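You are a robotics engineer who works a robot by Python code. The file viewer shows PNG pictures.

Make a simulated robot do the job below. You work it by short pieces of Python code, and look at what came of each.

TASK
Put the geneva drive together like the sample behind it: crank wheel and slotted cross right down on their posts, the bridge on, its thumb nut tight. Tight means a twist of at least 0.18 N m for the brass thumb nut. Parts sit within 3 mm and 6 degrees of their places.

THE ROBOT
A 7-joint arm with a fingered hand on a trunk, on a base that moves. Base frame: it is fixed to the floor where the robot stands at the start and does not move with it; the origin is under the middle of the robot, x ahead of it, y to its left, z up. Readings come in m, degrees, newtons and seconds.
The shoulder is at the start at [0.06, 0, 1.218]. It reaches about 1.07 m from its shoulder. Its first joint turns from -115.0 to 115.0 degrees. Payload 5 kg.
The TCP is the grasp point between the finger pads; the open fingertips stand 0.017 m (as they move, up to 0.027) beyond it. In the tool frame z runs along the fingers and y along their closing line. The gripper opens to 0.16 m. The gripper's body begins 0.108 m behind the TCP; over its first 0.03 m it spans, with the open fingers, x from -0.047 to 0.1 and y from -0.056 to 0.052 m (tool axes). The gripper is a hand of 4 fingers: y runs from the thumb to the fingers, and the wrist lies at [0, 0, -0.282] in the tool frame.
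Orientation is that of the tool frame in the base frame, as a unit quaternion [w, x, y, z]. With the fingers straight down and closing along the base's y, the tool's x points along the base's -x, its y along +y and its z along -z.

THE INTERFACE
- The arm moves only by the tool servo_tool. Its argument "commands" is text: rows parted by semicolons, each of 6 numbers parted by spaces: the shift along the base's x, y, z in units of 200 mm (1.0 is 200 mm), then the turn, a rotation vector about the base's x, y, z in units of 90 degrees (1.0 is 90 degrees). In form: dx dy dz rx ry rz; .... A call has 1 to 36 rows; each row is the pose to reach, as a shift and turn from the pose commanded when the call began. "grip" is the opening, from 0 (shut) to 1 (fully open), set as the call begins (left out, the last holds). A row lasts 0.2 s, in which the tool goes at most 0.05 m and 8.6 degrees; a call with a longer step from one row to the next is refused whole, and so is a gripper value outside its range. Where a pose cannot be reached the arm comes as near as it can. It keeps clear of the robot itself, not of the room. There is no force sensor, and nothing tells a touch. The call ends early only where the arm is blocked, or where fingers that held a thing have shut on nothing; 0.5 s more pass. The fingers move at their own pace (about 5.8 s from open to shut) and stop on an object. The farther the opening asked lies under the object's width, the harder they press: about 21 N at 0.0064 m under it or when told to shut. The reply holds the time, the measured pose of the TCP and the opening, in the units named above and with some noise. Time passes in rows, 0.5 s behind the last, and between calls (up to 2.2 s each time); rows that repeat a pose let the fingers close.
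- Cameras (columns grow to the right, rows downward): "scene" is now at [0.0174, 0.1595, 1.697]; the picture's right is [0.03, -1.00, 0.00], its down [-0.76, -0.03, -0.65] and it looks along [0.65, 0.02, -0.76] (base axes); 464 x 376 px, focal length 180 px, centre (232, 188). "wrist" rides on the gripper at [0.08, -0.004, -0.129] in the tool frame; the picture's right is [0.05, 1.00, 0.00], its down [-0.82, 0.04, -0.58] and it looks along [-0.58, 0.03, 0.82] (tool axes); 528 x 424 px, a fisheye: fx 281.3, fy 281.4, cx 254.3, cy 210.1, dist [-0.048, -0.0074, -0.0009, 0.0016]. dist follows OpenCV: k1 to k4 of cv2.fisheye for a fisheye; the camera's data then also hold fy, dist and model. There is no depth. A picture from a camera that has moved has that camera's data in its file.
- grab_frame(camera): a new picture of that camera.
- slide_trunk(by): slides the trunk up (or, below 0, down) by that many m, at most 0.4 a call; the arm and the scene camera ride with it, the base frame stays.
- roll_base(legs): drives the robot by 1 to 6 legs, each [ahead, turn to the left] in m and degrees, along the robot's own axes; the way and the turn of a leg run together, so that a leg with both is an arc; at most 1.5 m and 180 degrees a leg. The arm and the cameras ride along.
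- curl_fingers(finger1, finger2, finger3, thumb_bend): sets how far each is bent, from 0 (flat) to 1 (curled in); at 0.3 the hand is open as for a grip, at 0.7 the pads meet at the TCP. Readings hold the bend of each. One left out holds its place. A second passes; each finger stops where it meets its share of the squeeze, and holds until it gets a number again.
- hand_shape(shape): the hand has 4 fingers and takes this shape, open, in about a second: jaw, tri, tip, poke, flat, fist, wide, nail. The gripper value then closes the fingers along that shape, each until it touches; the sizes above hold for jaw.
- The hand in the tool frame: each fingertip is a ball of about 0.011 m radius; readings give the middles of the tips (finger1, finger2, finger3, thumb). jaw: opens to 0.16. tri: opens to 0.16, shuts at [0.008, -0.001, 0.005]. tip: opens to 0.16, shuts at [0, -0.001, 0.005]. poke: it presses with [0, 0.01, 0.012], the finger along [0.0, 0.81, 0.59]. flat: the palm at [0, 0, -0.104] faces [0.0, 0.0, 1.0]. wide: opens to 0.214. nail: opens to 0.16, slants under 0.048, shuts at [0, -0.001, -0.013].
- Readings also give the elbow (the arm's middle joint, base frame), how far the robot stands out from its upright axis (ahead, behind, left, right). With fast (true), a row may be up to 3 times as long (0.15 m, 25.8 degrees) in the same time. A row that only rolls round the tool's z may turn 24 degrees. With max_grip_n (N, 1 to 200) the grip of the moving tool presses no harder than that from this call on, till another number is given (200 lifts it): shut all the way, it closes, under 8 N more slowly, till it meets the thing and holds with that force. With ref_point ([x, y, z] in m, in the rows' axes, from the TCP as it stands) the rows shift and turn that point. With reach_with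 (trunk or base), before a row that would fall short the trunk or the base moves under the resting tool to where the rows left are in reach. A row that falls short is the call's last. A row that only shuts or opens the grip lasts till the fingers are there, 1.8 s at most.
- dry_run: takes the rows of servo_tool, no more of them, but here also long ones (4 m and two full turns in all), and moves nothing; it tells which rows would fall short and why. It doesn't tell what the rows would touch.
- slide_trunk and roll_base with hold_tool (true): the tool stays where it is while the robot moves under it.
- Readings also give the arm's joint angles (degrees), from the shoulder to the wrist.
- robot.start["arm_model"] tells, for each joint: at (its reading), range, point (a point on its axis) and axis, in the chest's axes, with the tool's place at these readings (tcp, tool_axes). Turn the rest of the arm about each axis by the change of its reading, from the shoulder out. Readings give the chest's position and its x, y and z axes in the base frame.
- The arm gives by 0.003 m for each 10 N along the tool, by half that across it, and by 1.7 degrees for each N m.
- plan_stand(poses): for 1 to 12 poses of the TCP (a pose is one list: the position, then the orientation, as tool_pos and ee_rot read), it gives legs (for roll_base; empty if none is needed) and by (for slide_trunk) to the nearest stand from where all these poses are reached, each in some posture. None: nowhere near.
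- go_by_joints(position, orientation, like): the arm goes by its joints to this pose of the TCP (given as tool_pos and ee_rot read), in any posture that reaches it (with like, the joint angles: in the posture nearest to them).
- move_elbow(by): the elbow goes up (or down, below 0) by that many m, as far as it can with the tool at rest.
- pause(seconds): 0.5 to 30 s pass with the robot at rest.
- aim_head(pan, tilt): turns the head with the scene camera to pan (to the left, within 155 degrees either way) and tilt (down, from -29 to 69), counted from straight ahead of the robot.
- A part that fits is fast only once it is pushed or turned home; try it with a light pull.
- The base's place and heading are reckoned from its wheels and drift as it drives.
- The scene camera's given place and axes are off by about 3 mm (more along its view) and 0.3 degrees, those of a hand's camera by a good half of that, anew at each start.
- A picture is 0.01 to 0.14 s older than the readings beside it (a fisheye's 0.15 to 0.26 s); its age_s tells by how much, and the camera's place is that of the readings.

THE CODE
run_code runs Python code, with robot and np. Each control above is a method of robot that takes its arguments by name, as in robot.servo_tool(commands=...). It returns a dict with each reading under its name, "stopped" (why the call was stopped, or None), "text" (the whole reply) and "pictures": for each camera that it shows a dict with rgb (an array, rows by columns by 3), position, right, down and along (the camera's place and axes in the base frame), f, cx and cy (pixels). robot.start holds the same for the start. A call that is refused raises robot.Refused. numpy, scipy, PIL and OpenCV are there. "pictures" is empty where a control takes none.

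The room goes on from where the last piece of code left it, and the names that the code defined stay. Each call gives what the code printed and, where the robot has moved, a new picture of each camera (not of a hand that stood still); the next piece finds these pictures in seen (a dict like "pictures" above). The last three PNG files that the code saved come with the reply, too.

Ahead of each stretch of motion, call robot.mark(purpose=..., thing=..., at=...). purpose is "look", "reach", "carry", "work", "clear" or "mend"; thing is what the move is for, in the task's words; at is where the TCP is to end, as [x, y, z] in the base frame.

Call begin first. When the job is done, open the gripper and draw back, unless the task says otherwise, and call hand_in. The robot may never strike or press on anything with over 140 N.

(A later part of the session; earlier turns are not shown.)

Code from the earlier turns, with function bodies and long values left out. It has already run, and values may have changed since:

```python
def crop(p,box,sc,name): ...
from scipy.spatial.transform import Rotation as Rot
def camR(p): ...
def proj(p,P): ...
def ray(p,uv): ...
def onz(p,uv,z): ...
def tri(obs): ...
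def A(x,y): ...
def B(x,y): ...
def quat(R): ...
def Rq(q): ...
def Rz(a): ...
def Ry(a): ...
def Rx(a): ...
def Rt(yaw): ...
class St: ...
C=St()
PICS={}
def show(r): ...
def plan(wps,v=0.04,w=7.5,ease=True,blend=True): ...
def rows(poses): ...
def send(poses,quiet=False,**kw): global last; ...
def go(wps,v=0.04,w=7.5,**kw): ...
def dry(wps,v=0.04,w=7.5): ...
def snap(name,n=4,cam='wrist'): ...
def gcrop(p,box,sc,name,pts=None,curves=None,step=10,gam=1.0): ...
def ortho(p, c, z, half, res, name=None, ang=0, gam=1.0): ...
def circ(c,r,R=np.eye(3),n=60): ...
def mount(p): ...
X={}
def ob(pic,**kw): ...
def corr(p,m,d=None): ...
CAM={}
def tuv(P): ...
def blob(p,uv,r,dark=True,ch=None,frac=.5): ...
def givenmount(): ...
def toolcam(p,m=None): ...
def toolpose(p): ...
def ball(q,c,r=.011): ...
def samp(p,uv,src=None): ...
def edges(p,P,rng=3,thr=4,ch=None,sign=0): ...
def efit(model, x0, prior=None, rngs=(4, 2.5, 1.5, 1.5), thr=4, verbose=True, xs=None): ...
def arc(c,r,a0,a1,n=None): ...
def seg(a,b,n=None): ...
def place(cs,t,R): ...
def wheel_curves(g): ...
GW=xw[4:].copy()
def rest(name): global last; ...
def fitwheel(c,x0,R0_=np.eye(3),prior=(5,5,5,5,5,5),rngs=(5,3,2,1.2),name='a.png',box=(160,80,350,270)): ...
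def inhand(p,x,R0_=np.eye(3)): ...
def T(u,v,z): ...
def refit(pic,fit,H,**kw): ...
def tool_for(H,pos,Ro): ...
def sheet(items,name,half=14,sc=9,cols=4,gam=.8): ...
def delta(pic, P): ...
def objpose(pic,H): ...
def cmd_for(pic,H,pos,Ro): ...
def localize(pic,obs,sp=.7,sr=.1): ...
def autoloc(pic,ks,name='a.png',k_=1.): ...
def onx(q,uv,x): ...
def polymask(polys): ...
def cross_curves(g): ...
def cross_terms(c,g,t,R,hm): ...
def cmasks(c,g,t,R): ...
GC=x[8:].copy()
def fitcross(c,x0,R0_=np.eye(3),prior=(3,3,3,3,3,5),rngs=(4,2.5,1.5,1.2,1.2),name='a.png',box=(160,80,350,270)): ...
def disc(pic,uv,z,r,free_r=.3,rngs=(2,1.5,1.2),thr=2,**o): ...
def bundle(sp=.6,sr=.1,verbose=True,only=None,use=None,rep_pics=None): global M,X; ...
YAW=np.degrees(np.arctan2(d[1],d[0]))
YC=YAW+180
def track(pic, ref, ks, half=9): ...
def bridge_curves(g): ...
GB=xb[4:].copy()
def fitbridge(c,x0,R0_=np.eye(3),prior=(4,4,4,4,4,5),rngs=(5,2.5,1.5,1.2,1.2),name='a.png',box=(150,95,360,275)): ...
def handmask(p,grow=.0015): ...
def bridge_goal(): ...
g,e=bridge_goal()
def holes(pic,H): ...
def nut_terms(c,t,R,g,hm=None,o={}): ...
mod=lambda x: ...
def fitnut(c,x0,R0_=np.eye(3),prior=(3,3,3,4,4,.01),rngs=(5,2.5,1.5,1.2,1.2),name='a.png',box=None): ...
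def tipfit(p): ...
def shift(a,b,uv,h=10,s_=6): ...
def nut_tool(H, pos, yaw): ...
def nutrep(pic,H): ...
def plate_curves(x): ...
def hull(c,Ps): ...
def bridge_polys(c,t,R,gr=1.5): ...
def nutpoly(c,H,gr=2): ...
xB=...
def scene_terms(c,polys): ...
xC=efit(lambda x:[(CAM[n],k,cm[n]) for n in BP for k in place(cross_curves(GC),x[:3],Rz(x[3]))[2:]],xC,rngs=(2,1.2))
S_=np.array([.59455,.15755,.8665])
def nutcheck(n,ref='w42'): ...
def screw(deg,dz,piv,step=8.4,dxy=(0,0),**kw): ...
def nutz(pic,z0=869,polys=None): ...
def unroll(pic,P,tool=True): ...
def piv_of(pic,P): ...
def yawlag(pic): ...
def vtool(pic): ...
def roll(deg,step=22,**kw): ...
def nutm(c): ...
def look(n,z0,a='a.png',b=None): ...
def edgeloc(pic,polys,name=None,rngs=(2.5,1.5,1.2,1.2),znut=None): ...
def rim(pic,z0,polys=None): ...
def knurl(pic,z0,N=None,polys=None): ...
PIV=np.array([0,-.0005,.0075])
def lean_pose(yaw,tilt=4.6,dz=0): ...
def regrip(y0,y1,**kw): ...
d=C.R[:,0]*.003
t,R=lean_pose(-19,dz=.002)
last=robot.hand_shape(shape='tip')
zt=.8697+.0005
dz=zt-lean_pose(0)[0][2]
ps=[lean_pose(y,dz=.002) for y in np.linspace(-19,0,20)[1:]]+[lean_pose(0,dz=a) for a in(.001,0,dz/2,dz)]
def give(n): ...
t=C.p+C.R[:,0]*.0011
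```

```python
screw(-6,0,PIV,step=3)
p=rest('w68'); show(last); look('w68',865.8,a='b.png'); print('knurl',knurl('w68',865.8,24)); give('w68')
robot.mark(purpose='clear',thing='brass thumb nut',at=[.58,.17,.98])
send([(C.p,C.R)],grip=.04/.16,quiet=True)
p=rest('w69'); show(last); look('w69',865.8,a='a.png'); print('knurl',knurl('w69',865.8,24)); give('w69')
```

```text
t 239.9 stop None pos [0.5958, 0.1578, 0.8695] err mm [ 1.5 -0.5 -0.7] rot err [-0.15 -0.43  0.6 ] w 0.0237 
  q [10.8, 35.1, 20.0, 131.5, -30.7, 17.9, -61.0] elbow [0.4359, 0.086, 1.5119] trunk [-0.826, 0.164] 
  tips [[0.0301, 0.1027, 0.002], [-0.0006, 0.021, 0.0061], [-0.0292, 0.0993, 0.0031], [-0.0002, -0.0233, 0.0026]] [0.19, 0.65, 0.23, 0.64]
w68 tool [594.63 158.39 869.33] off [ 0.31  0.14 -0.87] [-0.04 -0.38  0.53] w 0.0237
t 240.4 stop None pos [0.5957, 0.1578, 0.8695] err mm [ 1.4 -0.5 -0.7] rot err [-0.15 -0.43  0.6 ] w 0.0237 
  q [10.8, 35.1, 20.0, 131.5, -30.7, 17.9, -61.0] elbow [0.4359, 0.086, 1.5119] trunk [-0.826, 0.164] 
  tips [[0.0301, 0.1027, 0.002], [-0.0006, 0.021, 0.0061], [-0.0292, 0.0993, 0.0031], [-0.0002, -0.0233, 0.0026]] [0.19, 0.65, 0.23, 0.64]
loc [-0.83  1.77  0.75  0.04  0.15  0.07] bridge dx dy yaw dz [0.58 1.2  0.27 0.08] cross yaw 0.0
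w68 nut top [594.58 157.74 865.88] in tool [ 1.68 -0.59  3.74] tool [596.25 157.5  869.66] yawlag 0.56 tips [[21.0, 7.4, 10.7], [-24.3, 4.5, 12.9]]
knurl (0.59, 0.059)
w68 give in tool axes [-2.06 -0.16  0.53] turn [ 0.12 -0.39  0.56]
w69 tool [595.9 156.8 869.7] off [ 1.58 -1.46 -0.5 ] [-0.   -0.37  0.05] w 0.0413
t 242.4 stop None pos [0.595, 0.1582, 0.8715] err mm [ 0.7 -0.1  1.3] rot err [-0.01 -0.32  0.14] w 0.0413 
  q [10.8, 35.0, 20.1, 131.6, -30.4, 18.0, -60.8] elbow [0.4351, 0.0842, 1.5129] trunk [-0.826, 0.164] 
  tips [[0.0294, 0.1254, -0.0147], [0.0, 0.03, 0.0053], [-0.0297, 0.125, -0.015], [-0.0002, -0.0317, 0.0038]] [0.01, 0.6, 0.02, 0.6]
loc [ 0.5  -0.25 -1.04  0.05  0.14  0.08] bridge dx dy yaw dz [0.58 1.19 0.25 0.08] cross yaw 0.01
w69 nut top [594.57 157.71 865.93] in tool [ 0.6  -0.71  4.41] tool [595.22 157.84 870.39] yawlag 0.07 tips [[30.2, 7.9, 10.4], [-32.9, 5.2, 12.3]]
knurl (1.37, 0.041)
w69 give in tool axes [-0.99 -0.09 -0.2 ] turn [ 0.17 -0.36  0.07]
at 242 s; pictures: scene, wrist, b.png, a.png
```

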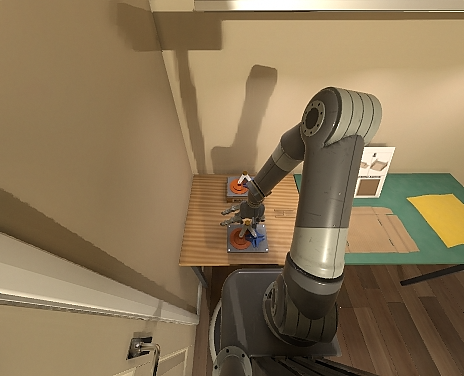

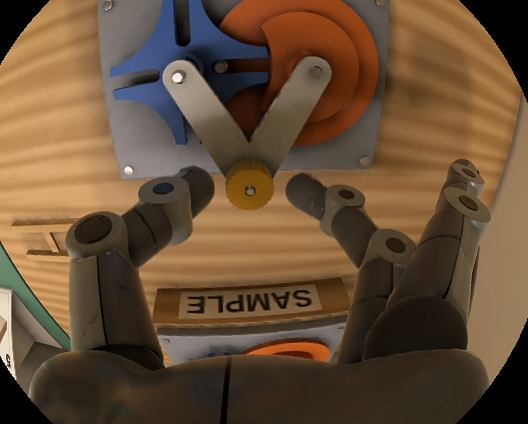

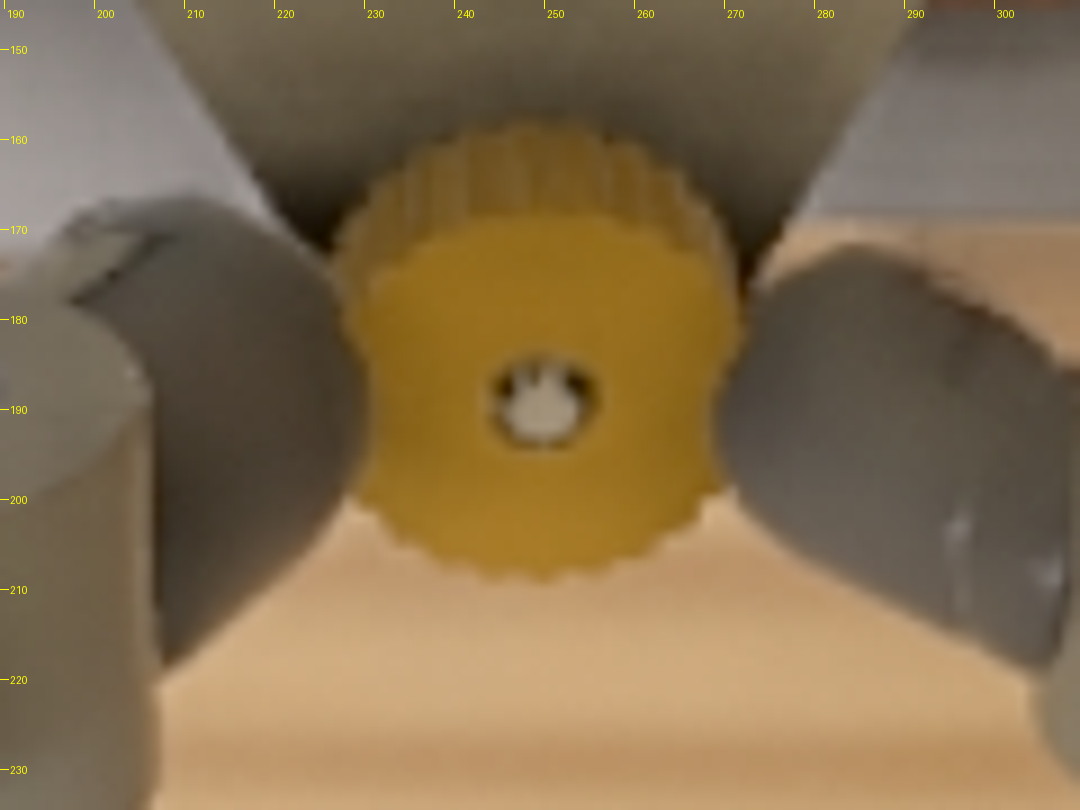

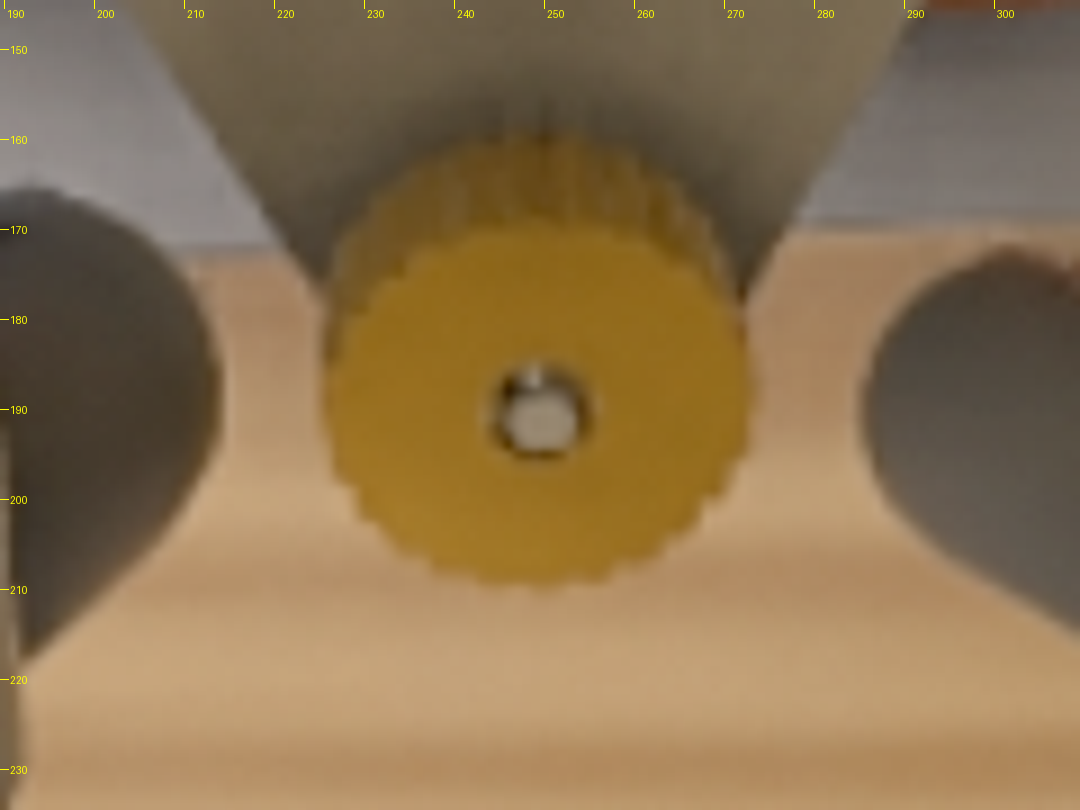

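```python
robot.mark(purpose='clear',thing='geneva drive',at=[.56,.175,.99])
go([(C.p+[0,0,.05],None),([.56,.175,.99],Rt(-15))],v=.016,grip=1.0)
p=rest('w70'); show(last)
edgeloc('w70',handmask(p,.004)+nutm(corr(p,M)),None,znut=866); c=CAM['w70']
print('nut',nutz('w70',866)*1e3,'stud',S_*1e3)
bp=bridge_polys(c,xB[:3]+[.6,1.2,0],Rz(xB[3]),2.5)+nutm(c)
cp=[hull(c,place([np.array([[0,-22,-19],[51,-12,-19],[51,12,-19],[0,22,-19.]])@Rz(90*k).T],xC[:3],Rz(xC[3]))) for k in range(4)]
mw=polymask(bp+cp); mb=polymask(bp); RR=lambda x:Rx(x[3])@Ry(x[4])@Rz(x[5])
fw=lambda x:[(c,k,dict(mask=mw if i<5 else mb)) for i,k in enumerate(place(wheel_curves(GW),x[:3],RR(x))) if i in(0,1,5)]
a=efit(fw,[*(X['postW'][:2]*1e3),848,0,0,YAW],prior=[3]*6,rngs=(2.5,1.5,1.2))
fc=lambda x:[(c,k,dict(mask=mb,ch=[-.3,0,1])) for k in place(cross_curves(GC),x[:3],RR(x))[2:]]
b=efit(fc,[*xC[:3],0,0,xC[3]],prior=[3]*6,rngs=(2.5,1.5,1.2))
fb=lambda x:[(c,k,dict(mask=polymask(nutm(c)))) for i,k in enumerate(place(bridge_curves(GB),x[:3],RR(x))) if i not in(0,2,6)]
d=efit(fb,[*xB[:3],0,0,xB[3]],prior=[3]*6,rngs=(2.5,1.5,1.2))
print('posts',X['postW']*1e3,X['postC']*1e3,YAW,g)
gcrop(c,(120,50,360,210),5,'a.png')
# the same fits on the sample
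c3=CAM['w3']; dS=(X['s_scrL']-X['scrNL'])*1e3; print('sample offset',dS)
sw=efit(lambda x:[(c3,k,{}) for i,k in enumerate(place(wheel_curves(GW),x[:3]+dS,Rz(x[3]))) if i in(0,1,5)],[*a[:3],YAW],rngs=(3,2,1.2))
sc_=efit(lambda x:[(c3,k,dict(ch=[-.3,0,1],mask=polymask(handmask(c3,.003)))) for k in place(cross_curves(GC),x[:3]+dS,Rz(x[3]))[2:]],[*b[:3],YC],rngs=(3,2,1.2))
sb=efit(lambda x:[(c3,k,dict(ch=[0,.3,.7])) for i,k in enumerate(place(bridge_curves(GB),x[:3]+dS,Rz(x[3]))) if i not in(0,1,2,6)],[*d[:3],d[5]],rngs=(3,2,1.2))
```

```text
t 245.0 stop None pos [0.5595, 0.1761, 0.9889] err mm [-0.5  1.1 -1.1] rot err [-0.24 -0.08  0.18] w 0.1596 
  q [17.9, 14.4, 33.5, 137.0, -25.0, 36.8, -71.4] elbow [0.3211, 0.1322, 1.5845] trunk [-0.826, 0.164] 
  tips [[0.0302, 0.1238, -0.015], [0.0, 0.0903, 0.0074], [-0.0297, 0.125, -0.015], [-0.0003, -0.0923, 0.0041]] [0.02, 0.3, 0.02, 0.3]
w70 tool [558.93 175.54 988.59] off [-1.07  0.54 -1.41] [-0.19 -0.13  0.17] w 0.1596
t 245.5 stop None pos [0.5598, 0.1761, 0.9888] err mm [-0.2  1.1 -1.2] rot err [-0.24 -0.08  0.18] w 0.1596 
  q [17.8, 14.5, 33.5, 136.9, -25.1, 36.8, -71.4] elbow [0.3211, 0.1322, 1.5845] trunk [-0.826, 0.164] 
  tips [[0.0302, 0.1238, -0.015], [0.0, 0.0903, 0.0074], [-0.0297, 0.125, -0.015], [-0.0003, -0.0923, 0.0041]] [0.02, 0.3, 0.02, 0.3]
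loc [-0.53  1.06  0.52 -0.    0.05  0.13] bridge dx dy yaw dz [0.38 1.05 0.15 0.06] cross yaw -0.08
nut [594.6068 157.7287 865.7061] stud [594.55 157.55 866.5 ]
fit [ 541.53  208.19  850.03   -0.34    0.2  -105.2 ] 
 sd [0.11 0.13 0.27 0.25 0.24 0.25] n 221 med 0.07 px
fit [523.98 140.24 847.54  -1.42   0.05  76.4 ] 
 sd [0.21 0.12 0.3  0.32 0.64 0.08] n 375 med 0.12 px
fit [532.77 174.48 853.64   0.3   -0.26 -14.39] 
 sd [0.1  0.08 0.35 0.6  0.43 0.1 ] n 166 med 0.10 px
posts [541.72   207.7244 857.9587] [524.107  139.9962 857.9243] -104.66470857029994 [  0.5329   0.1739 -14.5969]
sample offset [289.6526 -75.8529  49.5382]
fit [ 541.03  208.19  849.98 -105.05] 
 sd [0.09 0.05 0.17 0.19] n 230 med 0.10 px
fit [523.83 139.9  848.88  74.95] 
 sd [0.17 0.19 0.33 0.09] n 272 med 0.14 px
fit [532.34 173.97 855.24 -14.58] 
 sd [0.26 0.18 0.33 0.1 ] n 153 med 0.13 px
at 245 s; pictures: scene, wrist, a.png
```

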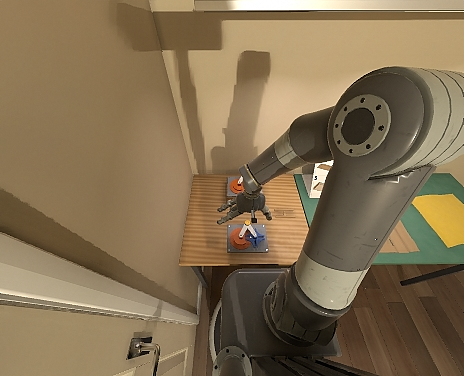

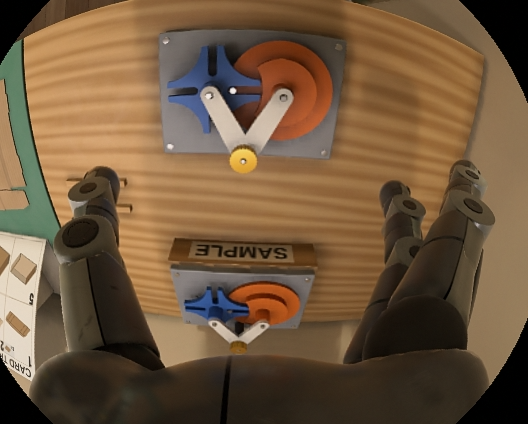

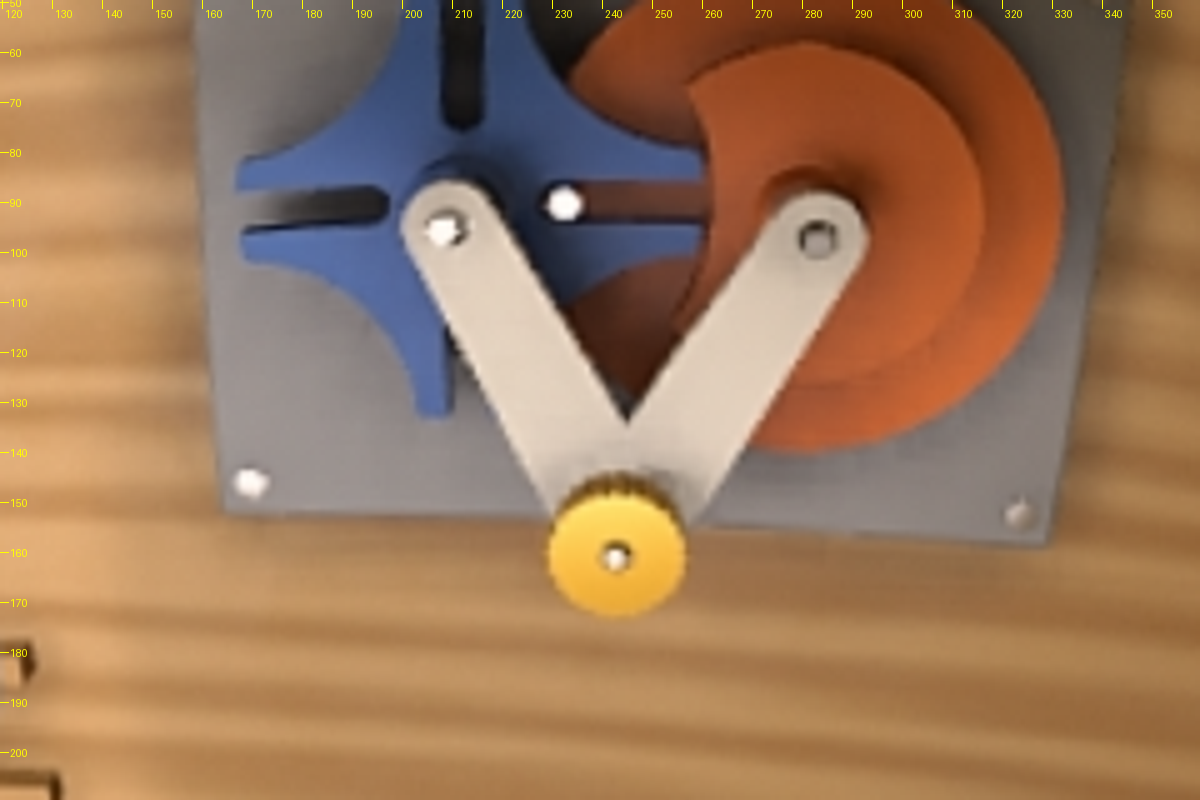

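Request:
hand_in()

```text
Handed in.
```

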